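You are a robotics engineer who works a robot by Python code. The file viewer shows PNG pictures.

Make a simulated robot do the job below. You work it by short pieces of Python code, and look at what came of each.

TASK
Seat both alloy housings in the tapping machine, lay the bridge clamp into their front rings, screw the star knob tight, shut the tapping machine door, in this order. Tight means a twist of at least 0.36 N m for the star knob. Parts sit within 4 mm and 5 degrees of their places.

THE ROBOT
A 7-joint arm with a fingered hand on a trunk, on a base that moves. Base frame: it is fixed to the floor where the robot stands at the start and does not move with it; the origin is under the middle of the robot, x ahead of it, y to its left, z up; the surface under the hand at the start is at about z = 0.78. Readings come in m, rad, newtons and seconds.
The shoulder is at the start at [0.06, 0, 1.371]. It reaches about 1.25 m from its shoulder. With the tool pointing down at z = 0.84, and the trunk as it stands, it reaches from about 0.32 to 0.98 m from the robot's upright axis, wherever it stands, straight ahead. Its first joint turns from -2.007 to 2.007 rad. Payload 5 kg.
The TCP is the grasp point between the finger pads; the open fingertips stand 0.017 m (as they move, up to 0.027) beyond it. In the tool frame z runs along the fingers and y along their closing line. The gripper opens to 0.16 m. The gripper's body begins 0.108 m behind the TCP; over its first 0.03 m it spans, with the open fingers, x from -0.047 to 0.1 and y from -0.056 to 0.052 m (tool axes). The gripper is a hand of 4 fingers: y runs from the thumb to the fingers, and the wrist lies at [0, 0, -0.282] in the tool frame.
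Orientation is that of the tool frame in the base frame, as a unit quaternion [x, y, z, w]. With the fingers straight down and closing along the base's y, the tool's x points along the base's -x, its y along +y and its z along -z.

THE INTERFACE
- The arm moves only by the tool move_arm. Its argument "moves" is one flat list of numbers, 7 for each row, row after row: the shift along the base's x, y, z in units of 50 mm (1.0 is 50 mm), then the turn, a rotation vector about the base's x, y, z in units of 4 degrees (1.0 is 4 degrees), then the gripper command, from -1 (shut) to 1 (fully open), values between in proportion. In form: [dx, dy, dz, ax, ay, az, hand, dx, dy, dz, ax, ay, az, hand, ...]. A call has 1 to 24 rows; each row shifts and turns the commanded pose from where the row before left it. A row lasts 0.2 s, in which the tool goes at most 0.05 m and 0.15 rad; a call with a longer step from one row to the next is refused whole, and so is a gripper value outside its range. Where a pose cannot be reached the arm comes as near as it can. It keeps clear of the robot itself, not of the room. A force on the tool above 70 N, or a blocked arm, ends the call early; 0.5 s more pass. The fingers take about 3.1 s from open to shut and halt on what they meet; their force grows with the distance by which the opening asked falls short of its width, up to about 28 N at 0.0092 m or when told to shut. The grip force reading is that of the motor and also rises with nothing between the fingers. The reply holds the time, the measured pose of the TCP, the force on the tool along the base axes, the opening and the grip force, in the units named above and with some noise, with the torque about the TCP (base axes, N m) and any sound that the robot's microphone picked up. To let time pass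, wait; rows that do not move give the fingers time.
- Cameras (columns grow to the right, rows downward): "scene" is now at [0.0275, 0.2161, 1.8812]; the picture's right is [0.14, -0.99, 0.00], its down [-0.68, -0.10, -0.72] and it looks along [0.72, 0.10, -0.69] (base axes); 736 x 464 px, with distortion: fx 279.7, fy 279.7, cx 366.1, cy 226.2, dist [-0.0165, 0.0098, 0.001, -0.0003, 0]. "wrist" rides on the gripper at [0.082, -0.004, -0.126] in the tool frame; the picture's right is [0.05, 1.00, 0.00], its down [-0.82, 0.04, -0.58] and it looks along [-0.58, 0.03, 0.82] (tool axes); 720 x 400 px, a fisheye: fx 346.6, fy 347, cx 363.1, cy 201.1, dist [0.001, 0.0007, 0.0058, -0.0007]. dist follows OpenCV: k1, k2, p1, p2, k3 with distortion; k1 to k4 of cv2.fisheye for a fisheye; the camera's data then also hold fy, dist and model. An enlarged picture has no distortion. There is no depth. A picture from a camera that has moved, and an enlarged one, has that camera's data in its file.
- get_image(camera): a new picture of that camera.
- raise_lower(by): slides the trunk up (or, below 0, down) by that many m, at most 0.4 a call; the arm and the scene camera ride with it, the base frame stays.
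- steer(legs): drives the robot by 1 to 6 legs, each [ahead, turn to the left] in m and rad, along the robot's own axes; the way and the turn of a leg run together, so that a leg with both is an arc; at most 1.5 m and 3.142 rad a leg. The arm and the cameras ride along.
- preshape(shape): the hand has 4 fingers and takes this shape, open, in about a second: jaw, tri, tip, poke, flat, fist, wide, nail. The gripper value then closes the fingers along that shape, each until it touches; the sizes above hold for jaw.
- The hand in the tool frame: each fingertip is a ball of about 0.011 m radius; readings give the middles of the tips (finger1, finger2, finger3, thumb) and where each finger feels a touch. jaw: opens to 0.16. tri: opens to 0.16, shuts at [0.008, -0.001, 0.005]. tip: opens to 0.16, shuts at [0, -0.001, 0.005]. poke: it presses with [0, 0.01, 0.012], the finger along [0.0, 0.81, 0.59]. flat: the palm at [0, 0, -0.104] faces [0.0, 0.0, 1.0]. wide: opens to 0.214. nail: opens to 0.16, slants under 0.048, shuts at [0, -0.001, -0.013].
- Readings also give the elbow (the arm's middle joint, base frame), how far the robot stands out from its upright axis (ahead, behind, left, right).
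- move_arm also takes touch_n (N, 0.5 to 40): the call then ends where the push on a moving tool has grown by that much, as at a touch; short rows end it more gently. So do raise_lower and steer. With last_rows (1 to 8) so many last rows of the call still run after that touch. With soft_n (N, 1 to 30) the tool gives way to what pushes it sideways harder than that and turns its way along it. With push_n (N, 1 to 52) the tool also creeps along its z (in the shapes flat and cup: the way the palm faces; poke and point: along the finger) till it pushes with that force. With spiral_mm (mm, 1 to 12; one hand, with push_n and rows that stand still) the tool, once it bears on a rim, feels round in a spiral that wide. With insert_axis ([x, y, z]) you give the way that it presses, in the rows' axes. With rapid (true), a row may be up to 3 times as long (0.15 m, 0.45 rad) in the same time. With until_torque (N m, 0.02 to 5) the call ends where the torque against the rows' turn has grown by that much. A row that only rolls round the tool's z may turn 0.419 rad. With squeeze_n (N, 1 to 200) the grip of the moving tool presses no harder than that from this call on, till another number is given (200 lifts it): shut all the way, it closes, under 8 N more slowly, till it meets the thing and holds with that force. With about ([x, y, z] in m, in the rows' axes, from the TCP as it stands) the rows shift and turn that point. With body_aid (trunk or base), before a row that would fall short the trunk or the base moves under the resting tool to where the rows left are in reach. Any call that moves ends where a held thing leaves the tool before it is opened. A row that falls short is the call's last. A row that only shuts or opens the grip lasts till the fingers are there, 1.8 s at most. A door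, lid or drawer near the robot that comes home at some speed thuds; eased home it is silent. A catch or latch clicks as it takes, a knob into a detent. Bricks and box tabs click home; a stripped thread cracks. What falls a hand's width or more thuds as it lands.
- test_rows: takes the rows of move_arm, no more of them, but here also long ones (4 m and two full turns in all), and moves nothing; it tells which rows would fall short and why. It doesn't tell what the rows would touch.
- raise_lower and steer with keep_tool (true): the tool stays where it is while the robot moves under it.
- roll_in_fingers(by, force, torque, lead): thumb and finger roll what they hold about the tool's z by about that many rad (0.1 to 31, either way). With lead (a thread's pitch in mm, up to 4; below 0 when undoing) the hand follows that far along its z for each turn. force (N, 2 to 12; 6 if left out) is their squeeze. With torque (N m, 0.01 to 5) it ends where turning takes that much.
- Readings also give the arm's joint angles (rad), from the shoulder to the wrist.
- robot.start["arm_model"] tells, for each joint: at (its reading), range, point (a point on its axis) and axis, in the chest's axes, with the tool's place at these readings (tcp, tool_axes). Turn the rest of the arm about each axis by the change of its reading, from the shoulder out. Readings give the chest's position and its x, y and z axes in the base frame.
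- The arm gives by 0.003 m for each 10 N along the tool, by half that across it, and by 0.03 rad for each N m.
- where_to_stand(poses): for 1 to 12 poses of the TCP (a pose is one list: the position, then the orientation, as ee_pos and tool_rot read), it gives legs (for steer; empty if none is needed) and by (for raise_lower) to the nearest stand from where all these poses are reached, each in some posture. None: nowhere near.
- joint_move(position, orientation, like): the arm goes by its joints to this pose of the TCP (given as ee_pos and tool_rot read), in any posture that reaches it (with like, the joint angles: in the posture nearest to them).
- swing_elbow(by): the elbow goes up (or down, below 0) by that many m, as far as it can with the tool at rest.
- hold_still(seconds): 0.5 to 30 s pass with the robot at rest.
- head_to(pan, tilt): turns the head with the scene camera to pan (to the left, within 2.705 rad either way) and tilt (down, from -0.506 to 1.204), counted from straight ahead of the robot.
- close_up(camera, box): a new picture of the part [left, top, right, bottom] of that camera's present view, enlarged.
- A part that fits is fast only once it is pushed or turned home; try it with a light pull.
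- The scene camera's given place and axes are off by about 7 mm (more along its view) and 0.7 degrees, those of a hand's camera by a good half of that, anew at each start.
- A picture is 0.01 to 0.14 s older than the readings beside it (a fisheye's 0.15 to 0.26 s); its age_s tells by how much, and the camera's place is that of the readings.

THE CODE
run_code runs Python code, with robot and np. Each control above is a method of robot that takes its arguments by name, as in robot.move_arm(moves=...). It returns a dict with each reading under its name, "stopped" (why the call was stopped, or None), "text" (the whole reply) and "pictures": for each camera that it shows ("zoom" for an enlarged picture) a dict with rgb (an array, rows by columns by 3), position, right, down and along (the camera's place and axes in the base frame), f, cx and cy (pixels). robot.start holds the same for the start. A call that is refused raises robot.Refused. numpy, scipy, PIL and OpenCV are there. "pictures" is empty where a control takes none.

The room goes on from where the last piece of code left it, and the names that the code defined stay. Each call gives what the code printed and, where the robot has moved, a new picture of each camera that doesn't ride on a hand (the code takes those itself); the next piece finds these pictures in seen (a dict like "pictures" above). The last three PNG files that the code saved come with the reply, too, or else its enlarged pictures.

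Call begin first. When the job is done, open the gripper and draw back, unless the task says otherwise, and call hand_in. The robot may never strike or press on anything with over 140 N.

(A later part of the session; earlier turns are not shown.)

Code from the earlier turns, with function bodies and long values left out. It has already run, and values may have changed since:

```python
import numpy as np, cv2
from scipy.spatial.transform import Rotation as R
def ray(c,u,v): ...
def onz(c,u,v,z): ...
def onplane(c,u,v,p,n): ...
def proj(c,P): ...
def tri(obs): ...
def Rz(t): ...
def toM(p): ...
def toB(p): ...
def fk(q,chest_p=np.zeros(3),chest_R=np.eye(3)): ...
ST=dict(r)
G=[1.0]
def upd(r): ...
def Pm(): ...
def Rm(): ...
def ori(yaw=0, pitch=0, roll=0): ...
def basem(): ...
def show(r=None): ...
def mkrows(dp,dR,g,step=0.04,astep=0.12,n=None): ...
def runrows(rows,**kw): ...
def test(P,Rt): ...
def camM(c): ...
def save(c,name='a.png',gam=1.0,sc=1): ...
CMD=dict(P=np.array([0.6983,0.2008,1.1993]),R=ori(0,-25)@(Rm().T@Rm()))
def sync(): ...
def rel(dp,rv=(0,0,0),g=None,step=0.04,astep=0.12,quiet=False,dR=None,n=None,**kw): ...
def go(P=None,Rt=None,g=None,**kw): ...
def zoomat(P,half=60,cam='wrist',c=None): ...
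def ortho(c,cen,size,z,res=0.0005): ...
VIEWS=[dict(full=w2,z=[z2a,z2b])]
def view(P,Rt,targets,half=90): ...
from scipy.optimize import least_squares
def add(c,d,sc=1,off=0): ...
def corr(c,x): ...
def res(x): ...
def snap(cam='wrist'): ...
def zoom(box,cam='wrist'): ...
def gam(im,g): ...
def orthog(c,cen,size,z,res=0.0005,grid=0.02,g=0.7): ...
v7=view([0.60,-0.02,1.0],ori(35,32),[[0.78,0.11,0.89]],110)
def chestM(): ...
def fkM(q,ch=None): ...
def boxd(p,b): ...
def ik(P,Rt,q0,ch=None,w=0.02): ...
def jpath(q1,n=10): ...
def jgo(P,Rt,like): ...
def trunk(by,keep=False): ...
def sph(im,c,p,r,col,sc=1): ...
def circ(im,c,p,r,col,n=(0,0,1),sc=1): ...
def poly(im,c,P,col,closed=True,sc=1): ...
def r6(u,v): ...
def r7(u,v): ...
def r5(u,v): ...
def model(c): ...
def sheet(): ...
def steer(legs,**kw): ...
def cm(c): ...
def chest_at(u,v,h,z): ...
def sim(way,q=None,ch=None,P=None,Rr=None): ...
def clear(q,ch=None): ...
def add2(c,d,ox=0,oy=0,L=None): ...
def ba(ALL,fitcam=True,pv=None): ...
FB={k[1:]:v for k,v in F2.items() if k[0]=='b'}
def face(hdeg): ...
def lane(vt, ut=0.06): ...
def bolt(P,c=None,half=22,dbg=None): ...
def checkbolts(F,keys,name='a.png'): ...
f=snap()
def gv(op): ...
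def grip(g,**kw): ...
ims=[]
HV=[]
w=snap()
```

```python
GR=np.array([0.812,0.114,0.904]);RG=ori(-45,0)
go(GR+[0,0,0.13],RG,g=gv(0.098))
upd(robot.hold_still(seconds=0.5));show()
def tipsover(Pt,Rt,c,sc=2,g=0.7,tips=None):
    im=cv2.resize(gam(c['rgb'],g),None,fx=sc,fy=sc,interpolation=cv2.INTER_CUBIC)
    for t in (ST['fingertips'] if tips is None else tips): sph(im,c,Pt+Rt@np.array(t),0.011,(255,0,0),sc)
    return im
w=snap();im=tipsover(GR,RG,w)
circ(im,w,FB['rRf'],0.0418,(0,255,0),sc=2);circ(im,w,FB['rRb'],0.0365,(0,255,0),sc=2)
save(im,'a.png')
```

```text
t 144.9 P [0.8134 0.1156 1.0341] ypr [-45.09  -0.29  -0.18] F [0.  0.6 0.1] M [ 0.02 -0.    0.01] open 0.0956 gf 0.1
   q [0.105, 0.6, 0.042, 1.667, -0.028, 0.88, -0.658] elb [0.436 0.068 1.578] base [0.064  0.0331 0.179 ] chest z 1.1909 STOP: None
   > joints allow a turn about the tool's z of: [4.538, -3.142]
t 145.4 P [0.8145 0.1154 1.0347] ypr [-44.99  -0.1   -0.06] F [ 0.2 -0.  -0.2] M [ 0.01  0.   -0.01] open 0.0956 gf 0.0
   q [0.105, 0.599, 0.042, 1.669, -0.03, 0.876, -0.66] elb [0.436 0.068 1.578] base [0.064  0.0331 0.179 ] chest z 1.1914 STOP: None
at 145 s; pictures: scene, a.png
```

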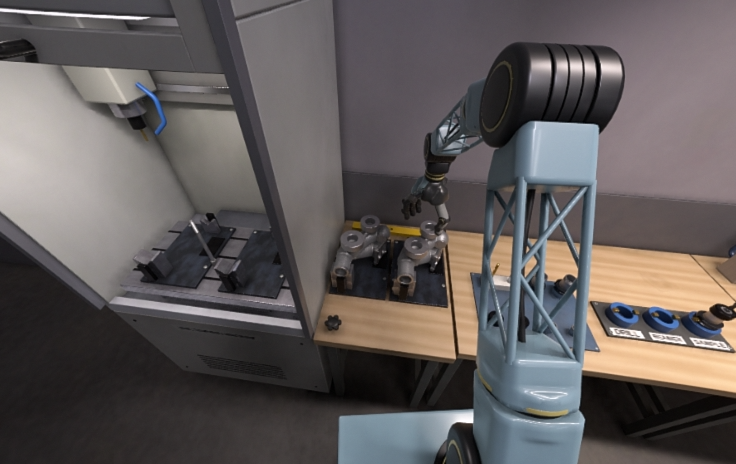

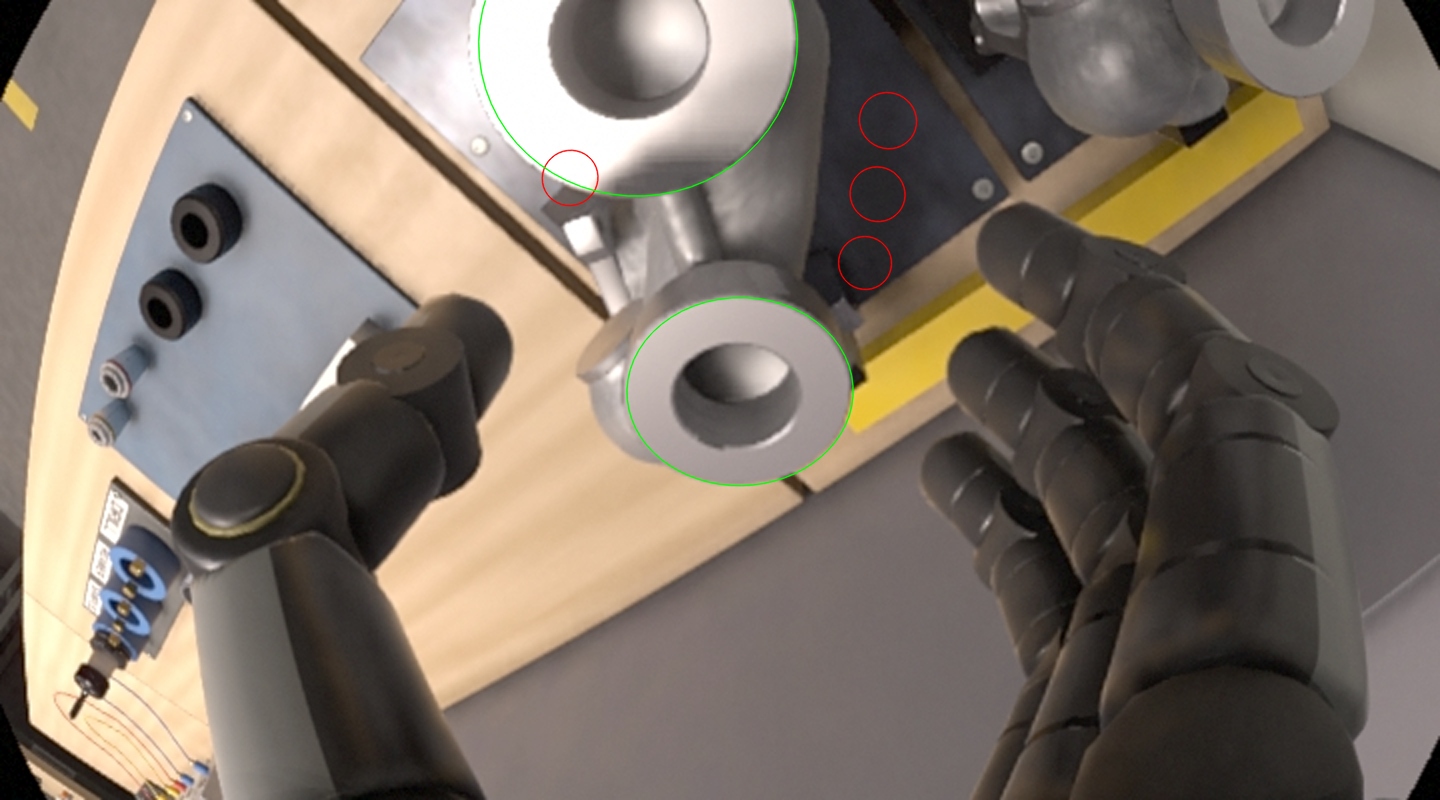

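```python
def still(t=0.5): return upd(robot.hold_still(seconds=t))
def trim(P=None,Rt=None,tol=0.0008,atol=0.004,n=2):
    P=CMD['P'].copy() if P is None else np.array(P,float);Rt=CMD['R'].copy() if Rt is None else Rt
    for i in range(n):
        e=P-Pm();dR=Rt@Rm().T
        if np.linalg.norm(e)<tol and np.linalg.norm(R.from_matrix(dR).as_rotvec())<atol: break
        runrows(mkrows(e,dR,G[0]));still()
    CMD['P']=P;CMD['R']=Rt
trim();show()
r=go(GR+[0,0,0.05],RG,touch_n=5,step=0.02)
if not r.get('stopped'): r=go(GR,RG,touch_n=4,step=0.01)
w=snap();save(w,'a.png',0.7,2)
z=zoomat(GR,45,'scene');save(z,'b.png',0.7,1.5)
```

```text
t 147.2 P [0.8123 0.115  1.0347] ypr [-44.99  -0.1   -0.06] F [-0.2 -0.4  0. ] M [ 0.01 -0.01 -0.01] open 0.0956 gf 0.1
   q [0.106, 0.595, 0.042, 1.677, -0.03, 0.871, -0.661] elb [0.437 0.068 1.581] base [0.064  0.0331 0.179 ] chest z 1.1914 STOP: None
t 150.8 P [0.8132 0.1135 0.9536] ypr [-44.99  -0.14  -0.22] F [-0.6 -0.5 -1. ] M [-0.01 -0.   -0.04] open 0.0956 gf 0.1
   q [0.106, 0.696, 0.04, 1.707, -0.037, 0.742, -0.656] elb [0.472 0.068 1.546] base [0.064  0.0331 0.179 ] chest z 1.1914 STOP: None
   > joints allow a turn about the tool's z of: [4.538, -3.142]
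t 153.2 P [0.8118 0.1133 0.9043] ypr [-44.99  -0.14  -0.22] F [ 0.6  0.5 -0.4] M [-0.01  0.04 -0.01] open 0.0956 gf 0.0
   q [0.106, 0.764, 0.038, 1.712, -0.042, 0.668, -0.654] elb [0.497 0.073 1.521] base [0.064  0.0331 0.179 ] chest z 1.1914 STOP: None
   > joints allow a turn about the tool's z of: [4.538, -3.142]
at 153 s; pictures: scene, a.png, b.png
```

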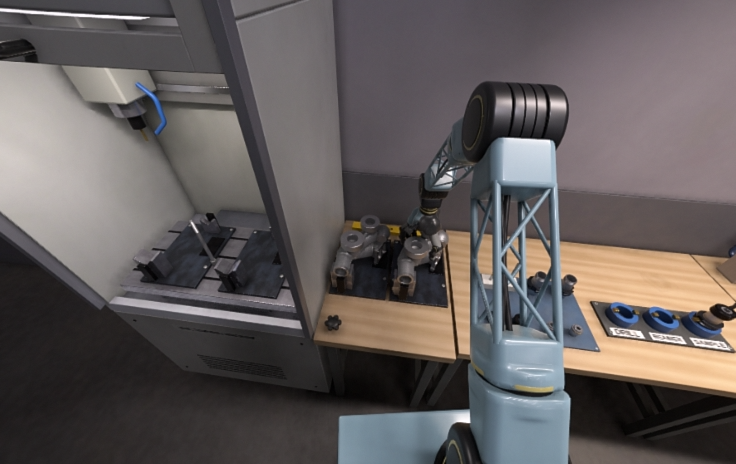

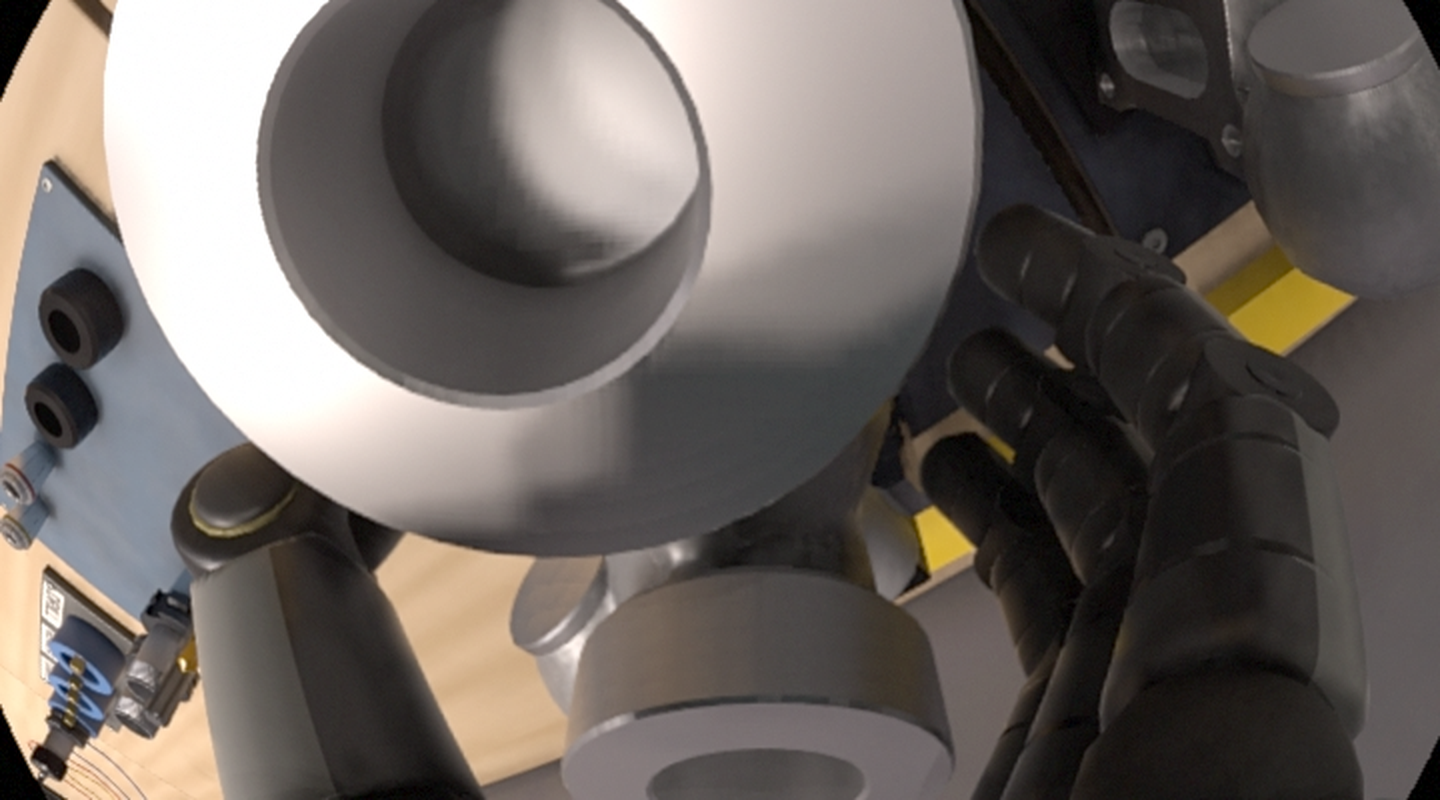

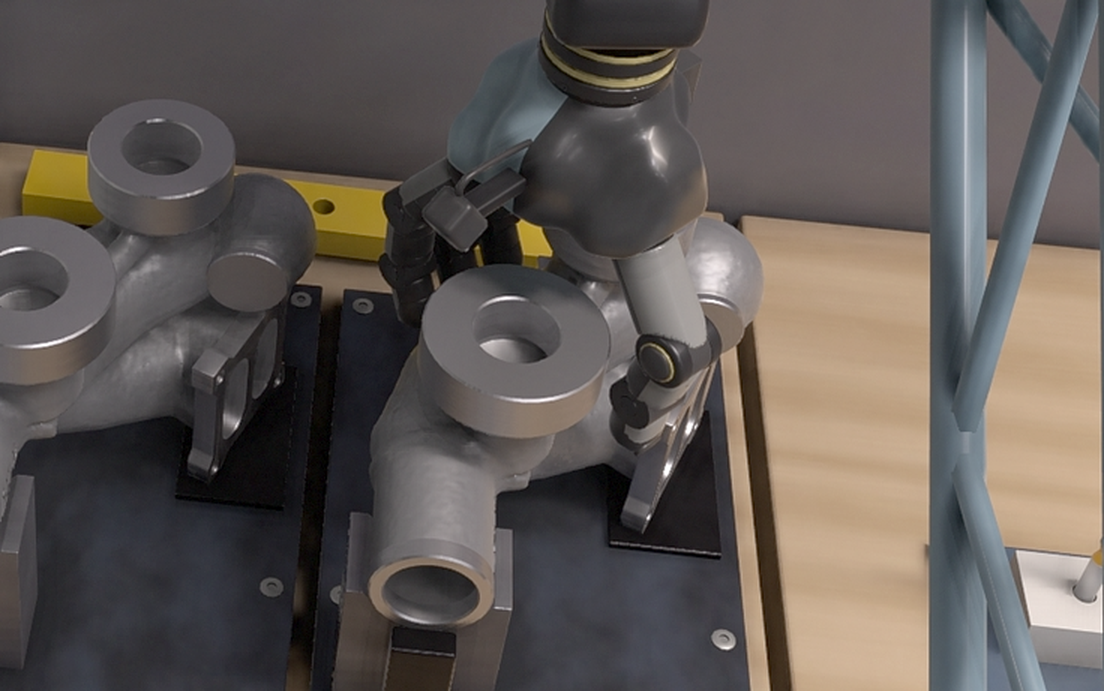

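```python
wpre=w;zpre=z
r=grip(-1,squeeze_n=6);show(r);print(ST['fingertips'])
r=still(1.0);show(r);print(ST['fingertips'])
```

```text
t 155.8 P [0.812  0.1135 0.9039] ypr [-44.99  -0.14  -0.22] F [0.8 0.  0.5] M [ 0.01 -0.02  0.07] open 0.0523 gf 6.2
   q [0.106, 0.764, 0.038, 1.712, -0.042, 0.668, -0.654] elb [0.5   0.071 1.523] base [0.064  0.0331 0.179 ] chest z 1.1914 STOP: None
   > mean force: [0.53, 0.15, 0.15]
   > touch: [[0.03, 0.0289, 0.0066], [0.0011, 0.0301, 0.0061], [-0.0288, 0.028, 0.0056], [0.0015, -0.0273, 0.0045]]
   > joints allow a turn about the tool's z of: [4.538, -3.142]
[[0.0308, 0.0391, 0.0063], [-0.0001, 0.0395, 0.0066], [-0.0294, 0.0371, 0.0062], [0.0, -0.0366, 0.0046]]
t 156.8 P [0.812  0.1135 0.9039] ypr [-44.83  -0.16   0.04] F [ 0.4  1.  -0.4] M [-0.03 -0.06  0.02] open 0.0528 gf 6.6
   q [0.106, 0.764, 0.038, 1.712, -0.042, 0.667, -0.654] elb [0.5   0.071 1.523] base [0.064  0.0331 0.179 ] chest z 1.1914 STOP: None
   > mean force: [0.64, 0.39, -0.09]
   > touch: [[0.0308, 0.0299, 0.0062], [0.0001, 0.0301, 0.0062], [-0.0291, 0.0281, 0.0059], [0.0024, -0.0257, 0.0041]]
[[0.0308, 0.0391, 0.0063], [-0.0001, 0.0395, 0.0066], [-0.0294, 0.0371, 0.0062], [0.0, -0.0366, 0.0046]]
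at 157 s; pictures: scene
```

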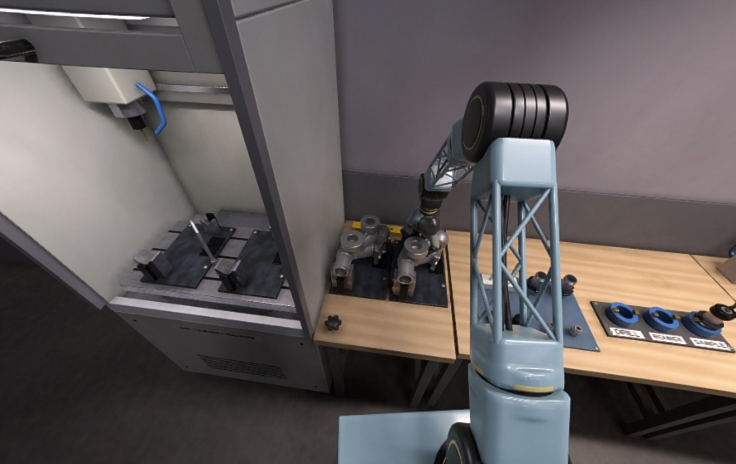

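```python
r=grip(-1,squeeze_n=200);r=still(1.0);show(r);print(ST['fingertips'])
wg=snap()
for dz in (0.003,0.003,0.004):
    rel([0,0,dz],quiet=True,step=0.002);r=still(0.6);show(r);print(ST['fingertips'])
wl=snap()
save(np.vstack([gam(wpre['rgb'],0.7),gam(wg['rgb'],0.7),gam(wl['rgb'],0.7)]),'a.png')
z=zoomat(GR,45,'scene');save(z,'b.png',0.7,1.5)
```

```text
t 158.5 P [0.8122 0.1136 0.9056] ypr [-44.73  -0.16   0.04] F [1.  1.  0.9] M [ 0.02 -0.04  0.09] open 0.0505 gf 27.9
   q [0.106, 0.764, 0.04, 1.712, -0.042, 0.667, -0.656] elb [0.5   0.071 1.523] base [0.064  0.0331 0.179 ] chest z 1.1914 STOP: None
   > mean force: [0.8, 0.07, 0.2]
   > touch: [[0.0304, 0.0295, 0.0061], [0.0, 0.0303, 0.0058], [-0.0294, 0.0276, 0.0058], [0.0015, -0.027, 0.0043]]
[[0.0296, 0.0373, 0.0061], [-0.0003, 0.0381, 0.0059], [-0.0297, 0.0363, 0.006], [0.0004, -0.0354, 0.0045]]
t 159.6 P [0.8124 0.1136 0.9058] ypr [-44.73  -0.16   0.04] F [-1.1 -0.6 -6.4] M [ 0.02 -0.06  0.08] open 0.0505 gf 28.1
   q [0.106, 0.764, 0.04, 1.712, -0.042, 0.668, -0.656] elb [0.495 0.071 1.522] base [0.064  0.0331 0.179 ] chest z 1.1914 STOP: None
   > mean force: [-0.64, 0.07, -5.81]
   > touch: [[0.0295, 0.0288, 0.0064], [0.0006, 0.0298, 0.0062], [-0.0298, 0.0274, 0.0066], [0.0022, -0.027, 0.0039]]
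[[0.0296, 0.0373, 0.0061], [-0.0003, 0.0381, 0.0059], [-0.0297, 0.0363, 0.006], [0.0004, -0.0354, 0.0045]]
t 161.1 P [0.812  0.1127 0.9056] ypr [-44.83  -0.22   0.14] F [  0.2  -0.3 -13.5] M [ 0.11 -0.05  0.08] open 0.0502 gf 28.2
   q [0.108, 0.761, 0.042, 1.714, -0.042, 0.667, -0.658] elb [0.492 0.072 1.523] base [0.064  0.0331 0.179 ] chest z 1.1904 STOP: None
   > mean force: [-0.03, -0.92, -12.93]
   > touch: [[0.0301, 0.0292, 0.0056], [-0.0002, 0.0304, 0.0059], [-0.03, 0.0286, 0.0064], [0.0016, -0.0269, 0.0039]]
[[0.0296, 0.0373, 0.0061], [-0.0003, 0.0381, 0.0059], [-0.0297, 0.0363, 0.006], [0.0004, -0.0354, 0.0045]]
t 162.4 P [0.8127 0.1123 0.9092] ypr [-44.83  -0.22   0.14] F [ -0.2  -1.3 -14.2] M [ 0.05 -0.09  0.04] open 0.0501 gf 27.8
   q [0.108, 0.756, 0.04, 1.714, -0.042, 0.67, -0.656] elb [0.492 0.07  1.525] base [0.064  0.0331 0.179 ] chest z 1.1904 STOP: None
   > mean force: [-0.74, -0.01, -14.46]
   > touch: [[0.0305, 0.0294, 0.0066], [0.0003, 0.0301, 0.0059], [-0.0293, 0.0281, 0.0062], [0.0022, -0.0273, 0.0037]]
[[0.0296, 0.0373, 0.0061], [-0.0003, 0.0381, 0.0059], [-0.0297, 0.0363, 0.006], [0.0004, -0.0354, 0.0045]]
at 162 s; pictures: scene, a.png, b.png
```

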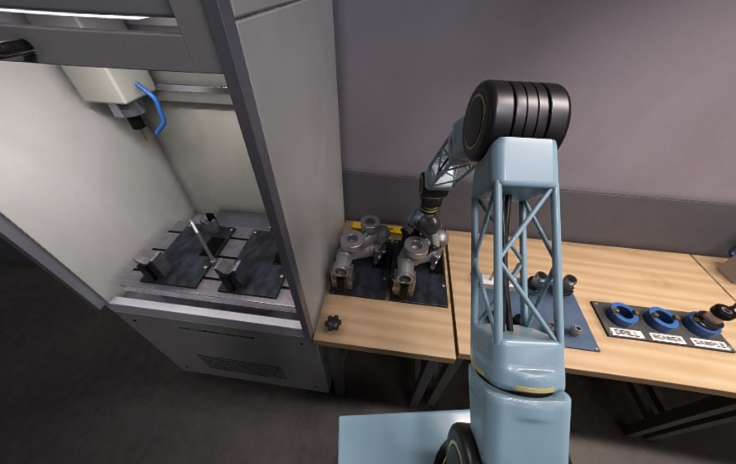

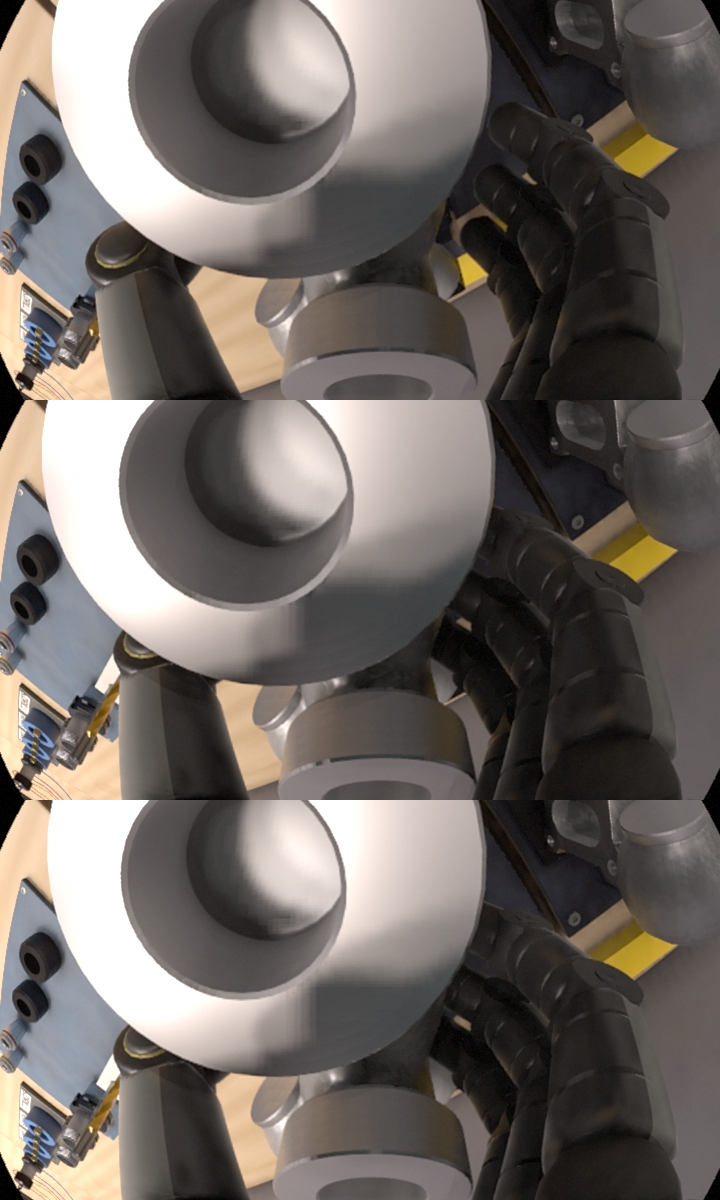

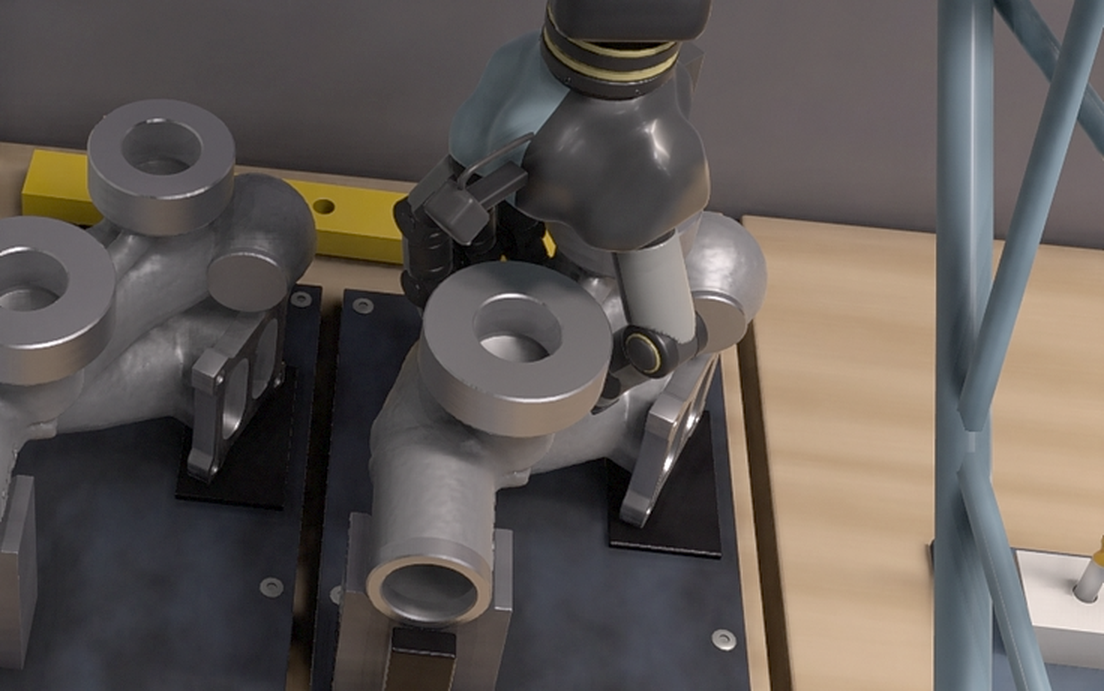

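```python
rel([0,0,0.02],step=0.005,quiet=True);r=still(1.0);show(r)
w1_=snap()
rel([0,0,0.13],step=0.015,quiet=True);r=still(1.0);show(r);print(ST['fingertips'])
w2_=snap();r=still(3.0);w3_=snap()
save(np.vstack([gam(w1_['rgb'],0.7),gam(w2_['rgb'],0.7),gam(w3_['rgb'],0.7)]),'a.png')
z=zoomat(Pm()-[0,0,0.05],60,'scene');save(z,'b.png',0.7,1.5)
```

```text
t 164.4 P [0.8131 0.1129 0.9352] ypr [-44.58  -0.06   0.1 ] F [  2.2  -2.1 -12.3] M [ 0.06 -0.08  0.26] open 0.0494 gf 28.3
   q [0.11, 0.719, 0.044, 1.712, -0.044, 0.709, -0.661] elb [0.481 0.07  1.539] base [0.064  0.0331 0.179 ] chest z 1.1904 STOP: None
   > mean force: [1.27, -2.45, -13.05]
   > touch: [[0.0309, 0.0289, 0.0057], [-0.0006, 0.0298, 0.006], [-0.0304, 0.0296, -0.0001], [0.0021, -0.027, 0.0028]]
t 167.6 P [0.8134 0.1126 1.0632] ypr [-44.99  -0.1   -0.06] F [  0.3   0.3 -14.9] M [ 0.04 -0.03 -0.03] open 0.0362 gf 28.4
   q [0.119, 0.562, 0.054, 1.66, -0.033, 0.922, -0.661] elb [0.424 0.064 1.589] base [0.064  0.0331 0.179 ] chest z 1.1904 STOP: None
   > mean force: [0.12, 0.03, -14.6]
   > touch: [-, [-0.0036, 0.0304, 0.0075], [-0.0288, 0.0289, 0.0015], [-0.0037, -0.0268, -0.0243]]
[[0.0303, 0.0192, 0.0029], [0.0006, 0.0288, 0.005], [-0.0303, 0.0332, 0.0072], [-0.0002, -0.0266, 0.0029]]
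at 171 s; pictures: scene, a.png, b.png
```

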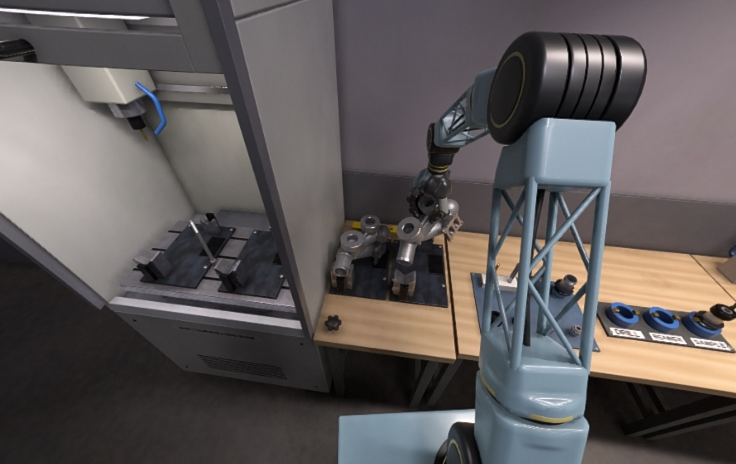

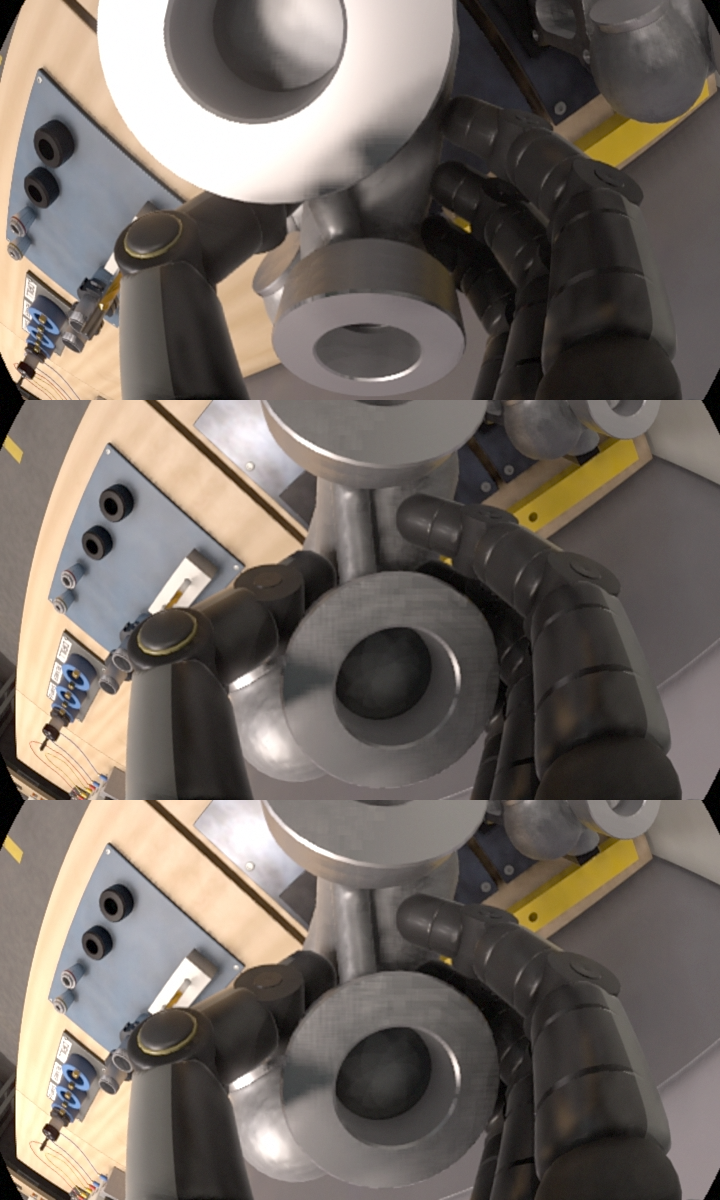

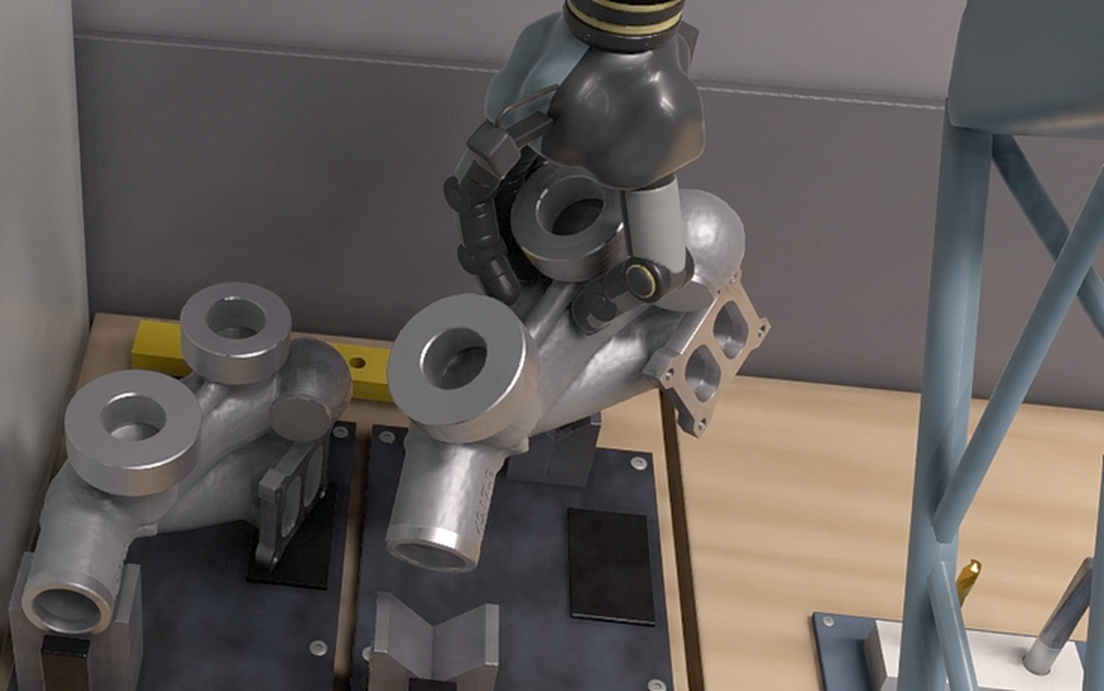

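```python
zs=z
def fitcam(c,obs):
    # small correction of a scene picture from known points
    def mk(x):
        d=dict(c);dR=R.from_rotvec(x[3:]).as_matrix();d['position']=c['position']+x[:3]
        for k in('right','down','along'): d[k]=dR@c[k]
        return d
    def f(x):
        d=mk(x);return np.concatenate([(proj(d,P)[0]-uv) for P,uv in obs]+[x[:3]/0.007*0.7,x[3:]/0.012*0.7])
    s=least_squares(f,np.zeros(6),x_scale=0.001);print('camfit',s.x,s.fun[:-6].round(1));return mk(s.x),s.x
S=lambda u,v,s=1.5:np.array([(u+0.5)/s-0.5,(v+0.5)/s-0.5])
FB['Rbr']=np.array([0.9312,0.0078,0.7935])
zsc,xs=fitcam(zs,[(FB['Rbl'],S(386,437)),(FB['Rbr'],S(638,463)),(FB['Lbr'],S(341,430)),(FB['Lfr'],S(318,647)),(FB['Rfr'],S(656,686)),(FB['rLf'],S(133,417)),(FB['rLb'],S(236,316)),(FB['hole'],S(358,362))])
print('rear holes',tri([r7(1388,376),(VIEWS[2]['z'][1],935-720,223)]) if 0 else '', onz(v7['z'][0],*r7(1388,376)[1:],0.8785),onz(v7['z'][0],*r7(1364,534)[1:],0.805))
HM=dict(rf=FB['rRf'],rb=FB['rRb'],pe=np.array([0.6574,0.1649,0.896]),h_tf=np.array([0.7881,0.0442,0.8785]),h_bf=np.array([0.7887,0.0446,0.805]),h_br=np.array([0.846,0.018,0.805]))
```

```text
camfit [ 0.0055 -0.0039  0.0027 -0.0133  0.0081  0.0105] [ 0.4 -0.9  1.   0.2 -0.8  1.  -0.2 -0.4  0.1 -0.1  1.  -0.9 -0.9  1.1 -0.6 -0.1]
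rear holes  [0.8588 0.0174 0.8785] [0.8583 0.0161 0.805 ]
at 171 s; pictures: none, as the robot has not moved
```

```python
wn=snap();save(wn,'a.png',0.7,2)
```

```text
at 171 s; pictures: a.png
```

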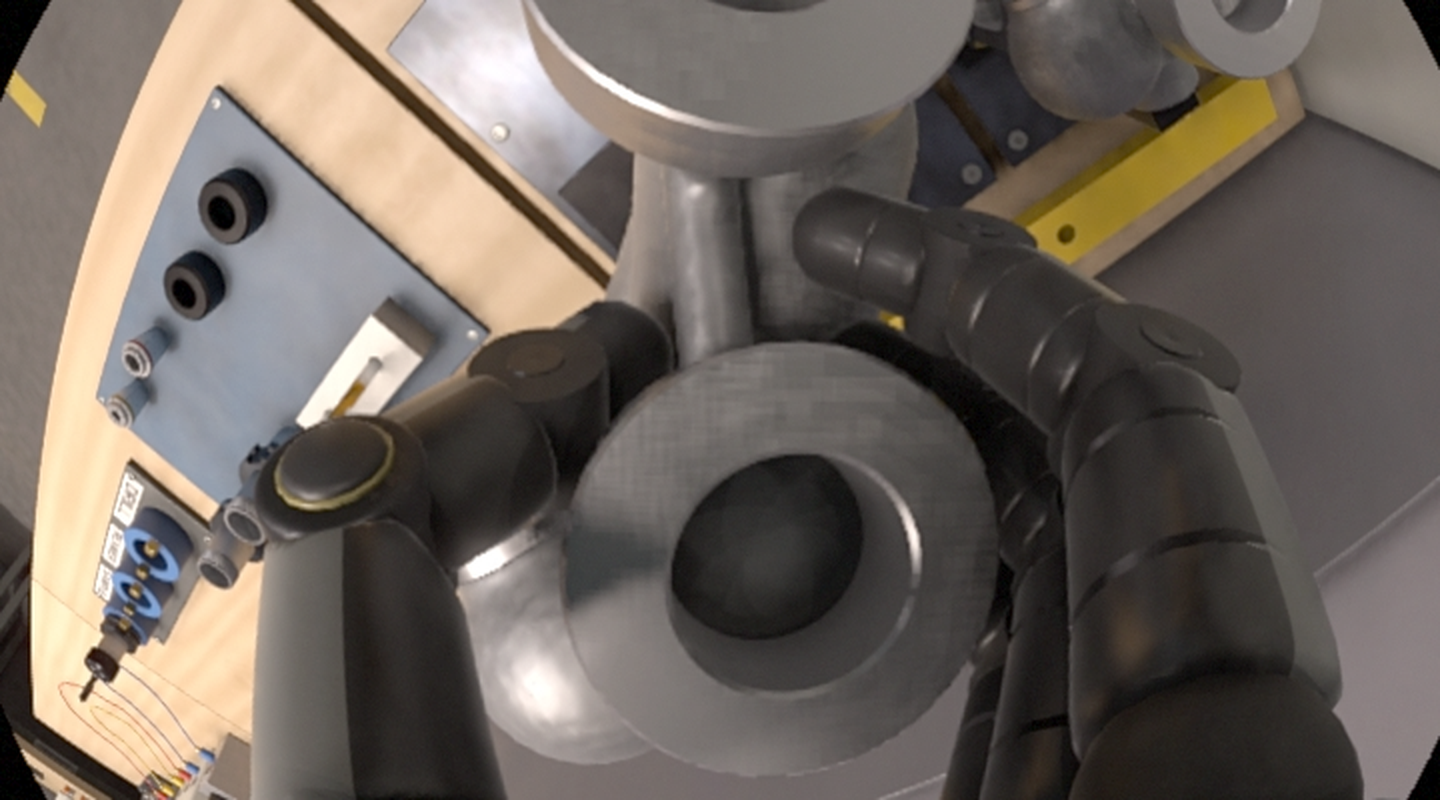

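```python
HM['h_br']=np.array([0.8583,0.0165,0.805]);HM['h_tr']=np.array([0.8588,0.017,0.8785])
H0=np.array([0.812,0.114,0.904])
def hpose(x): return R.from_rotvec(x[3:]).as_matrix(),x[:3]
def hpt(x,p): Rr,t=hpose(x);return (np.array(p)-H0)@Rr.T+t
def fith(pts,circs,x0):
    def f(x):
        out=[]
        for c,k,uv in pts:
            P=hpt(x,HM[k]);out+=list((proj(c,P)[0]-uv)/c['f']*np.linalg.norm(P-c['position'])*1000)
        n=hpose(x)[0][:,2]
        for c,k,rad,uvs in circs:
            C=hpt(x,HM[k])
            for uv in uvs: out.append((np.linalg.norm(onplane(c,*uv,C,n)-C)-rad)*1000)
        return np.array(out)
    s=least_squares(f,x0,x_scale=0.001,loss='soft_l1');print('res',s.fun.round(1));return s.x
S2=lambda L:[S(u,v,2) for u,v in L]
pts=[(zsc,'rf',S(456,358)),(zsc,'rb',S(571,212)),(zsc,'pe',S(433,551)),(zsc,'h_tf',S(669,377)),(zsc,'h_bf',S(700,427)),(zsc,'h_br',S(766,327))]
circs=[(wn,'rb',0.0365,S2([(790,341),(997,560),(760,774),(565,580),(620,415),(930,395),(930,710),(620,715)])),(wn,'rb',0.0205,S2([(800,452),(922,555),(790,697),(666,590)])),(wn,'rf',0.0415,S2([(530,5),(610,85),(760,130),(900,95),(965,30)]))]
xh=fith(pts,circs,np.concatenate([Pm()-[0,0,0.02],np.array([-0.707,-0.707,0])*0.6]))
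print(xh,np.degrees(xh[3:]),np.degrees(np.linalg.norm(xh[3:])))
for k in HM: print(k,hpt(xh,HM[k]))
Rr,t=hpose(xh)
inv=lambda P:(np.array(P)-t)@Rr+H0
print('TCP in housing frame',inv(Pm()))
for tp in ST['fingertips']: print(inv(Pm()+Rm()@np.array(tp)))
print('vertical in housing frame',Rr.T@[0,0,1])
```

```text
res [-0.9  1.2 -0.3 -2.8 -0.4  1.3  0.3  0.3  0.9 -1.6 -3.2  0.5  1.1 -0.  -0.5 -0.3  1.3  0.4  0.3 -0.2 -0.   1.4  0.2  0.   1.   0.5  0.1 -0.5  1. ]
[ 0.82    0.1118  1.0286 -0.4539 -0.3912 -0.232 ] [-26.0062 -22.4138 -13.2946] 36.81636208950692
rf [0.7482 0.1742 1.0551]
rb [0.8234 0.1157 1.1165]
pe [0.6987 0.1728 0.9384]
h_tf [0.7854 0.042  1.0241]
h_bf [0.8091 0.0079 0.9635]
h_br [ 0.8633 -0.0257  1.0031]
h_tr [0.8408 0.009  1.0638]
TCP in housing frame [0.8203 0.0995 0.935 ]
[0.8075 0.1289 0.9514]
[0.8334 0.1257 0.9343]
[0.8574 0.1177 0.9158]
[0.8048 0.0784 0.9296]
vertical in housing frame [ 0.4157 -0.3795  0.8266]
at 171 s; pictures: none, as the robot has not moved
```

```python
def scn(P,half=60,x=None):
    z=zoomat(np.array(P),half,'scene');return z
def scorr(c,x):
    d=dict(c);dR=R.from_rotvec(x[3:]).as_matrix();d['position']=c['position']+x[:3]
    for k in('right','down','along'): d[k]=dR@c[k]
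    return d
def drawh(im,c,Rr,t,sc=1,col=(0,255,0)):
    f=lambda p:(np.array(p)-H0)@Rr.T+t
    circ(im,c,f(HM['rf']),0.0418,col,Rr[:,2],sc);circ(im,c,f(HM['rb']),0.0365,col,Rr[:,2],sc);circ(im,c,f(HM['pe']),0.028,col,Rr[:,0],sc)
    for k in('h_tf','h_bf','h_br','h_tr'): sph(im,c,f(HM[k]),0.003,col,sc)
# housing in the tool frame
Rr,t=hpose(xh);HT=(Rm().T@Rr,Rm().T@(t-Pm()))
def hnow(): return Rm()@HT[0],Pm()+Rm()@HT[1]
def toolfor(Rh,key,Pk):
    # tool pose that puts the housing in orientation Rh with its point key at Pk
    th=np.array(Pk)-Rh@(HM[key]-H0);Rt=Rh@HT[0].T;return th-Rt@HT[1],Rt
def look(name='b.png',P=[0.78,0.12,0.92],half=50,extra=None):
    z=scorr(scn(P,half),xs);im=cv2.resize(gam(z['rgb'],0.7),None,fx=1.5,fy=1.5,interpolation=cv2.INTER_CUBIC);drawh(im,z,*hnow(),1.5)
    if extra is not None: drawh(im,z,*extra,1.5,(255,0,0))
    save(im,name);return z
ax=Rr[:,0];yaw=-np.arctan2(ax[1],ax[0]);print(ax,np.degrees(yaw))
R1=Rz(yaw)@Rr
P,Rt=toolfor(R1,'pe',[0.662,0.165,0.925]);print(P)
sync()
r=go(P,Rt,step=0.005,astep=0.02,touch_n=4);r=still(0.6);show(r)
look();save(snap(),'a.png',0.7)
```

```text
[ 0.9001 -0.1306  0.4157] 8.25762458575744
[0.7841 0.1219 1.0498]
t 172.6 P [0.7825 0.1226 1.0502] ypr [-36.57   0.1    0.05] F [  0.2  -0.7 -15.1] M [ 0.11 -0.04 -0.03] open 0.0353 gf 28.4
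   q [0.127, 0.529, 0.089, 1.758, -0.061, 0.859, -0.764] elb [0.411 0.061 1.601] base [0.064  0.0331 0.179 ] chest z 1.1904 STOP: None
   > touch: [-, [-0.0024, 0.0433, -0.029], [-0.0283, 0.0291, 0.0022], [-0.0036, -0.0283, -0.0229]]
   > joints allow a turn about the tool's z of: [4.712, -2.967]
t 173.2 P [0.7826 0.1224 1.0502] ypr [-36.57  -0.     0.  ] F [ -0.1   1.6 -14.6] M [ 0.06 -0.02  0.  ] open 0.0353 gf 28.2
   q [0.126, 0.529, 0.089, 1.756, -0.059, 0.859, -0.764] elb [0.411 0.061 1.601] base [0.064  0.0331 0.179 ] chest z 1.1904 STOP: None
   > mean force: [-0.29, -0.05, -14.65]
   > touch: [-, [-0.0016, 0.043, -0.0283], [-0.0291, 0.0299, 0.0022], [-0.0042, -0.0283, -0.0244]]
at 173 s; pictures: scene, b.png, a.png
```

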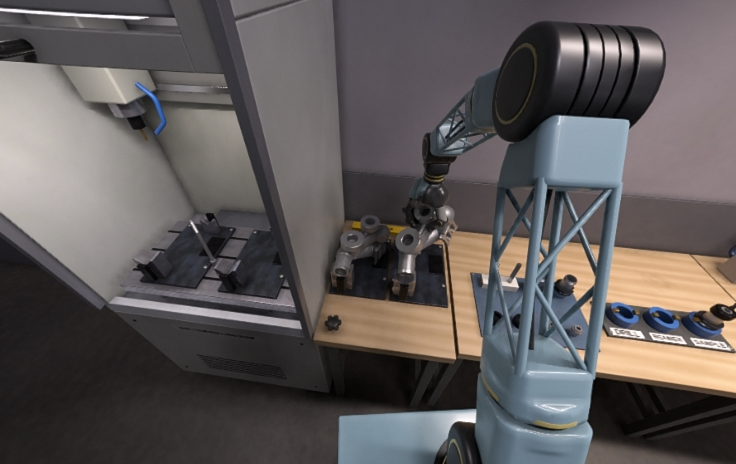

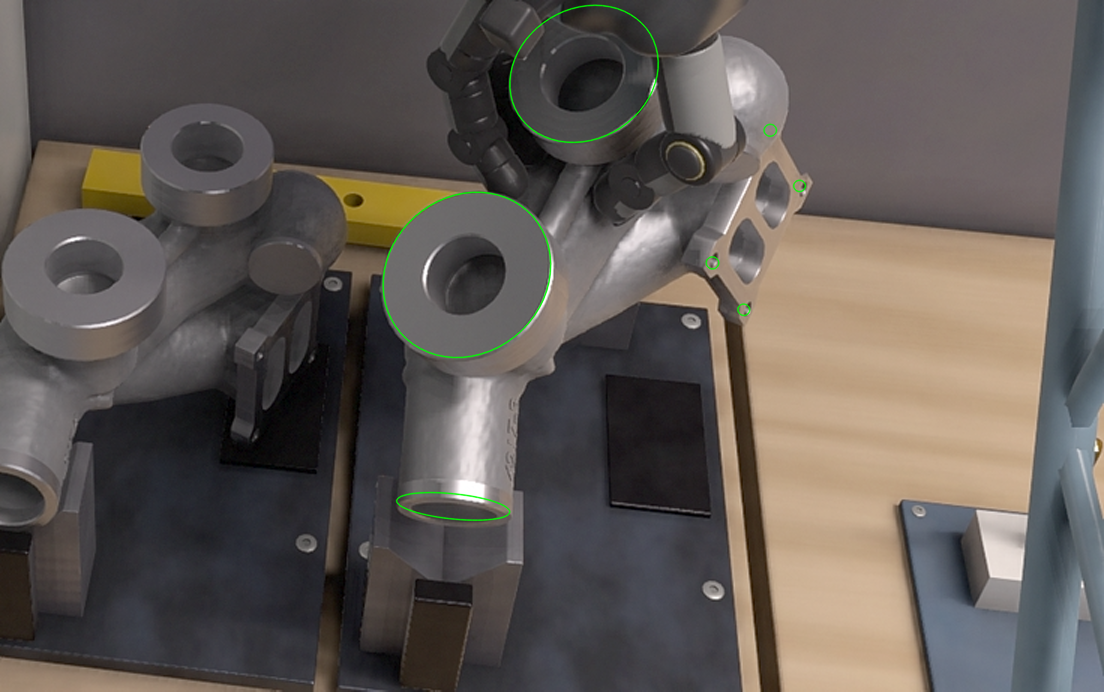

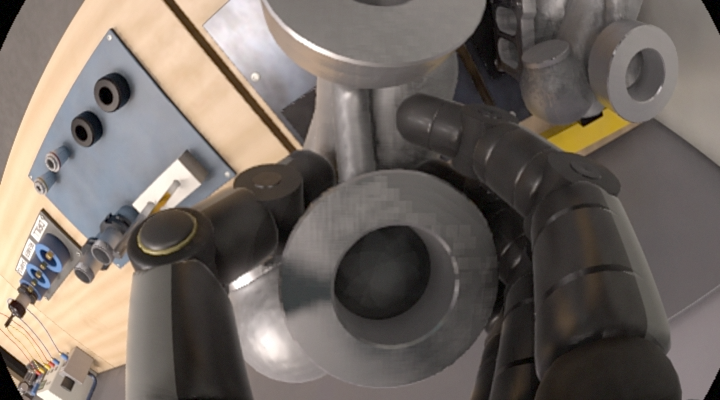

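```python
r=rel([0,0,-0.033],step=0.003,touch_n=3);r=still(0.6);show(r)
Rh,th=hnow();print('pe',(HM['pe']-H0)@Rh.T+th)
look();save(snap(),'a.png',0.7)
```

```text
t 176.0 P [0.7824 0.1234 1.0209] ypr [-36.47  -0.15  -0.21] F [ -0.1   0.1 -13.8] M [0.   0.14 0.1 ] open 0.036 gf 27.9
   q [0.124, 0.565, 0.087, 1.768, -0.066, 0.815, -0.761] elb [0.424 0.061 1.589] base [0.064  0.0331 0.179 ] chest z 1.1904 STOP: stopped in row 11: the force on the tool changed by as much as was asked; the commanded pose now lies on the row's line, as far along as the tool got
   > touch: [-, [-0.0053, 0.0305, 0.0089], [-0.0282, 0.0293, 0.0022], [-0.004, -0.0276, -0.024]]
   > joints allow a turn about the tool's z of: [4.712, -2.967]
   > stopped in row 11: the force on the tool changed by as much as was asked; the commanded pose now lies on the row's line, as far along as the tool got
t 176.6 P [0.7823 0.123  1.021 ] ypr [-36.57  -0.     0.  ] F [  0.3  -1.9 -12.8] M [-0.04  0.2   0.19] open 0.036 gf 28.1
   q [0.124, 0.564, 0.086, 1.772, -0.066, 0.81, -0.759] elb [0.426 0.064 1.589] base [0.064  0.0331 0.179 ] chest z 1.1904 STOP: None
   > mean force: [-0.44, -1.3, -14.28]
   > touch: [-, [-0.0056, 0.0301, 0.0097], [-0.0294, 0.0287, 0.0016], [0.0004, -0.0168, 0.0051]]
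pe [0.6604 0.1658 0.896 ]
at 177 s; pictures: scene, b.png, a.png
```

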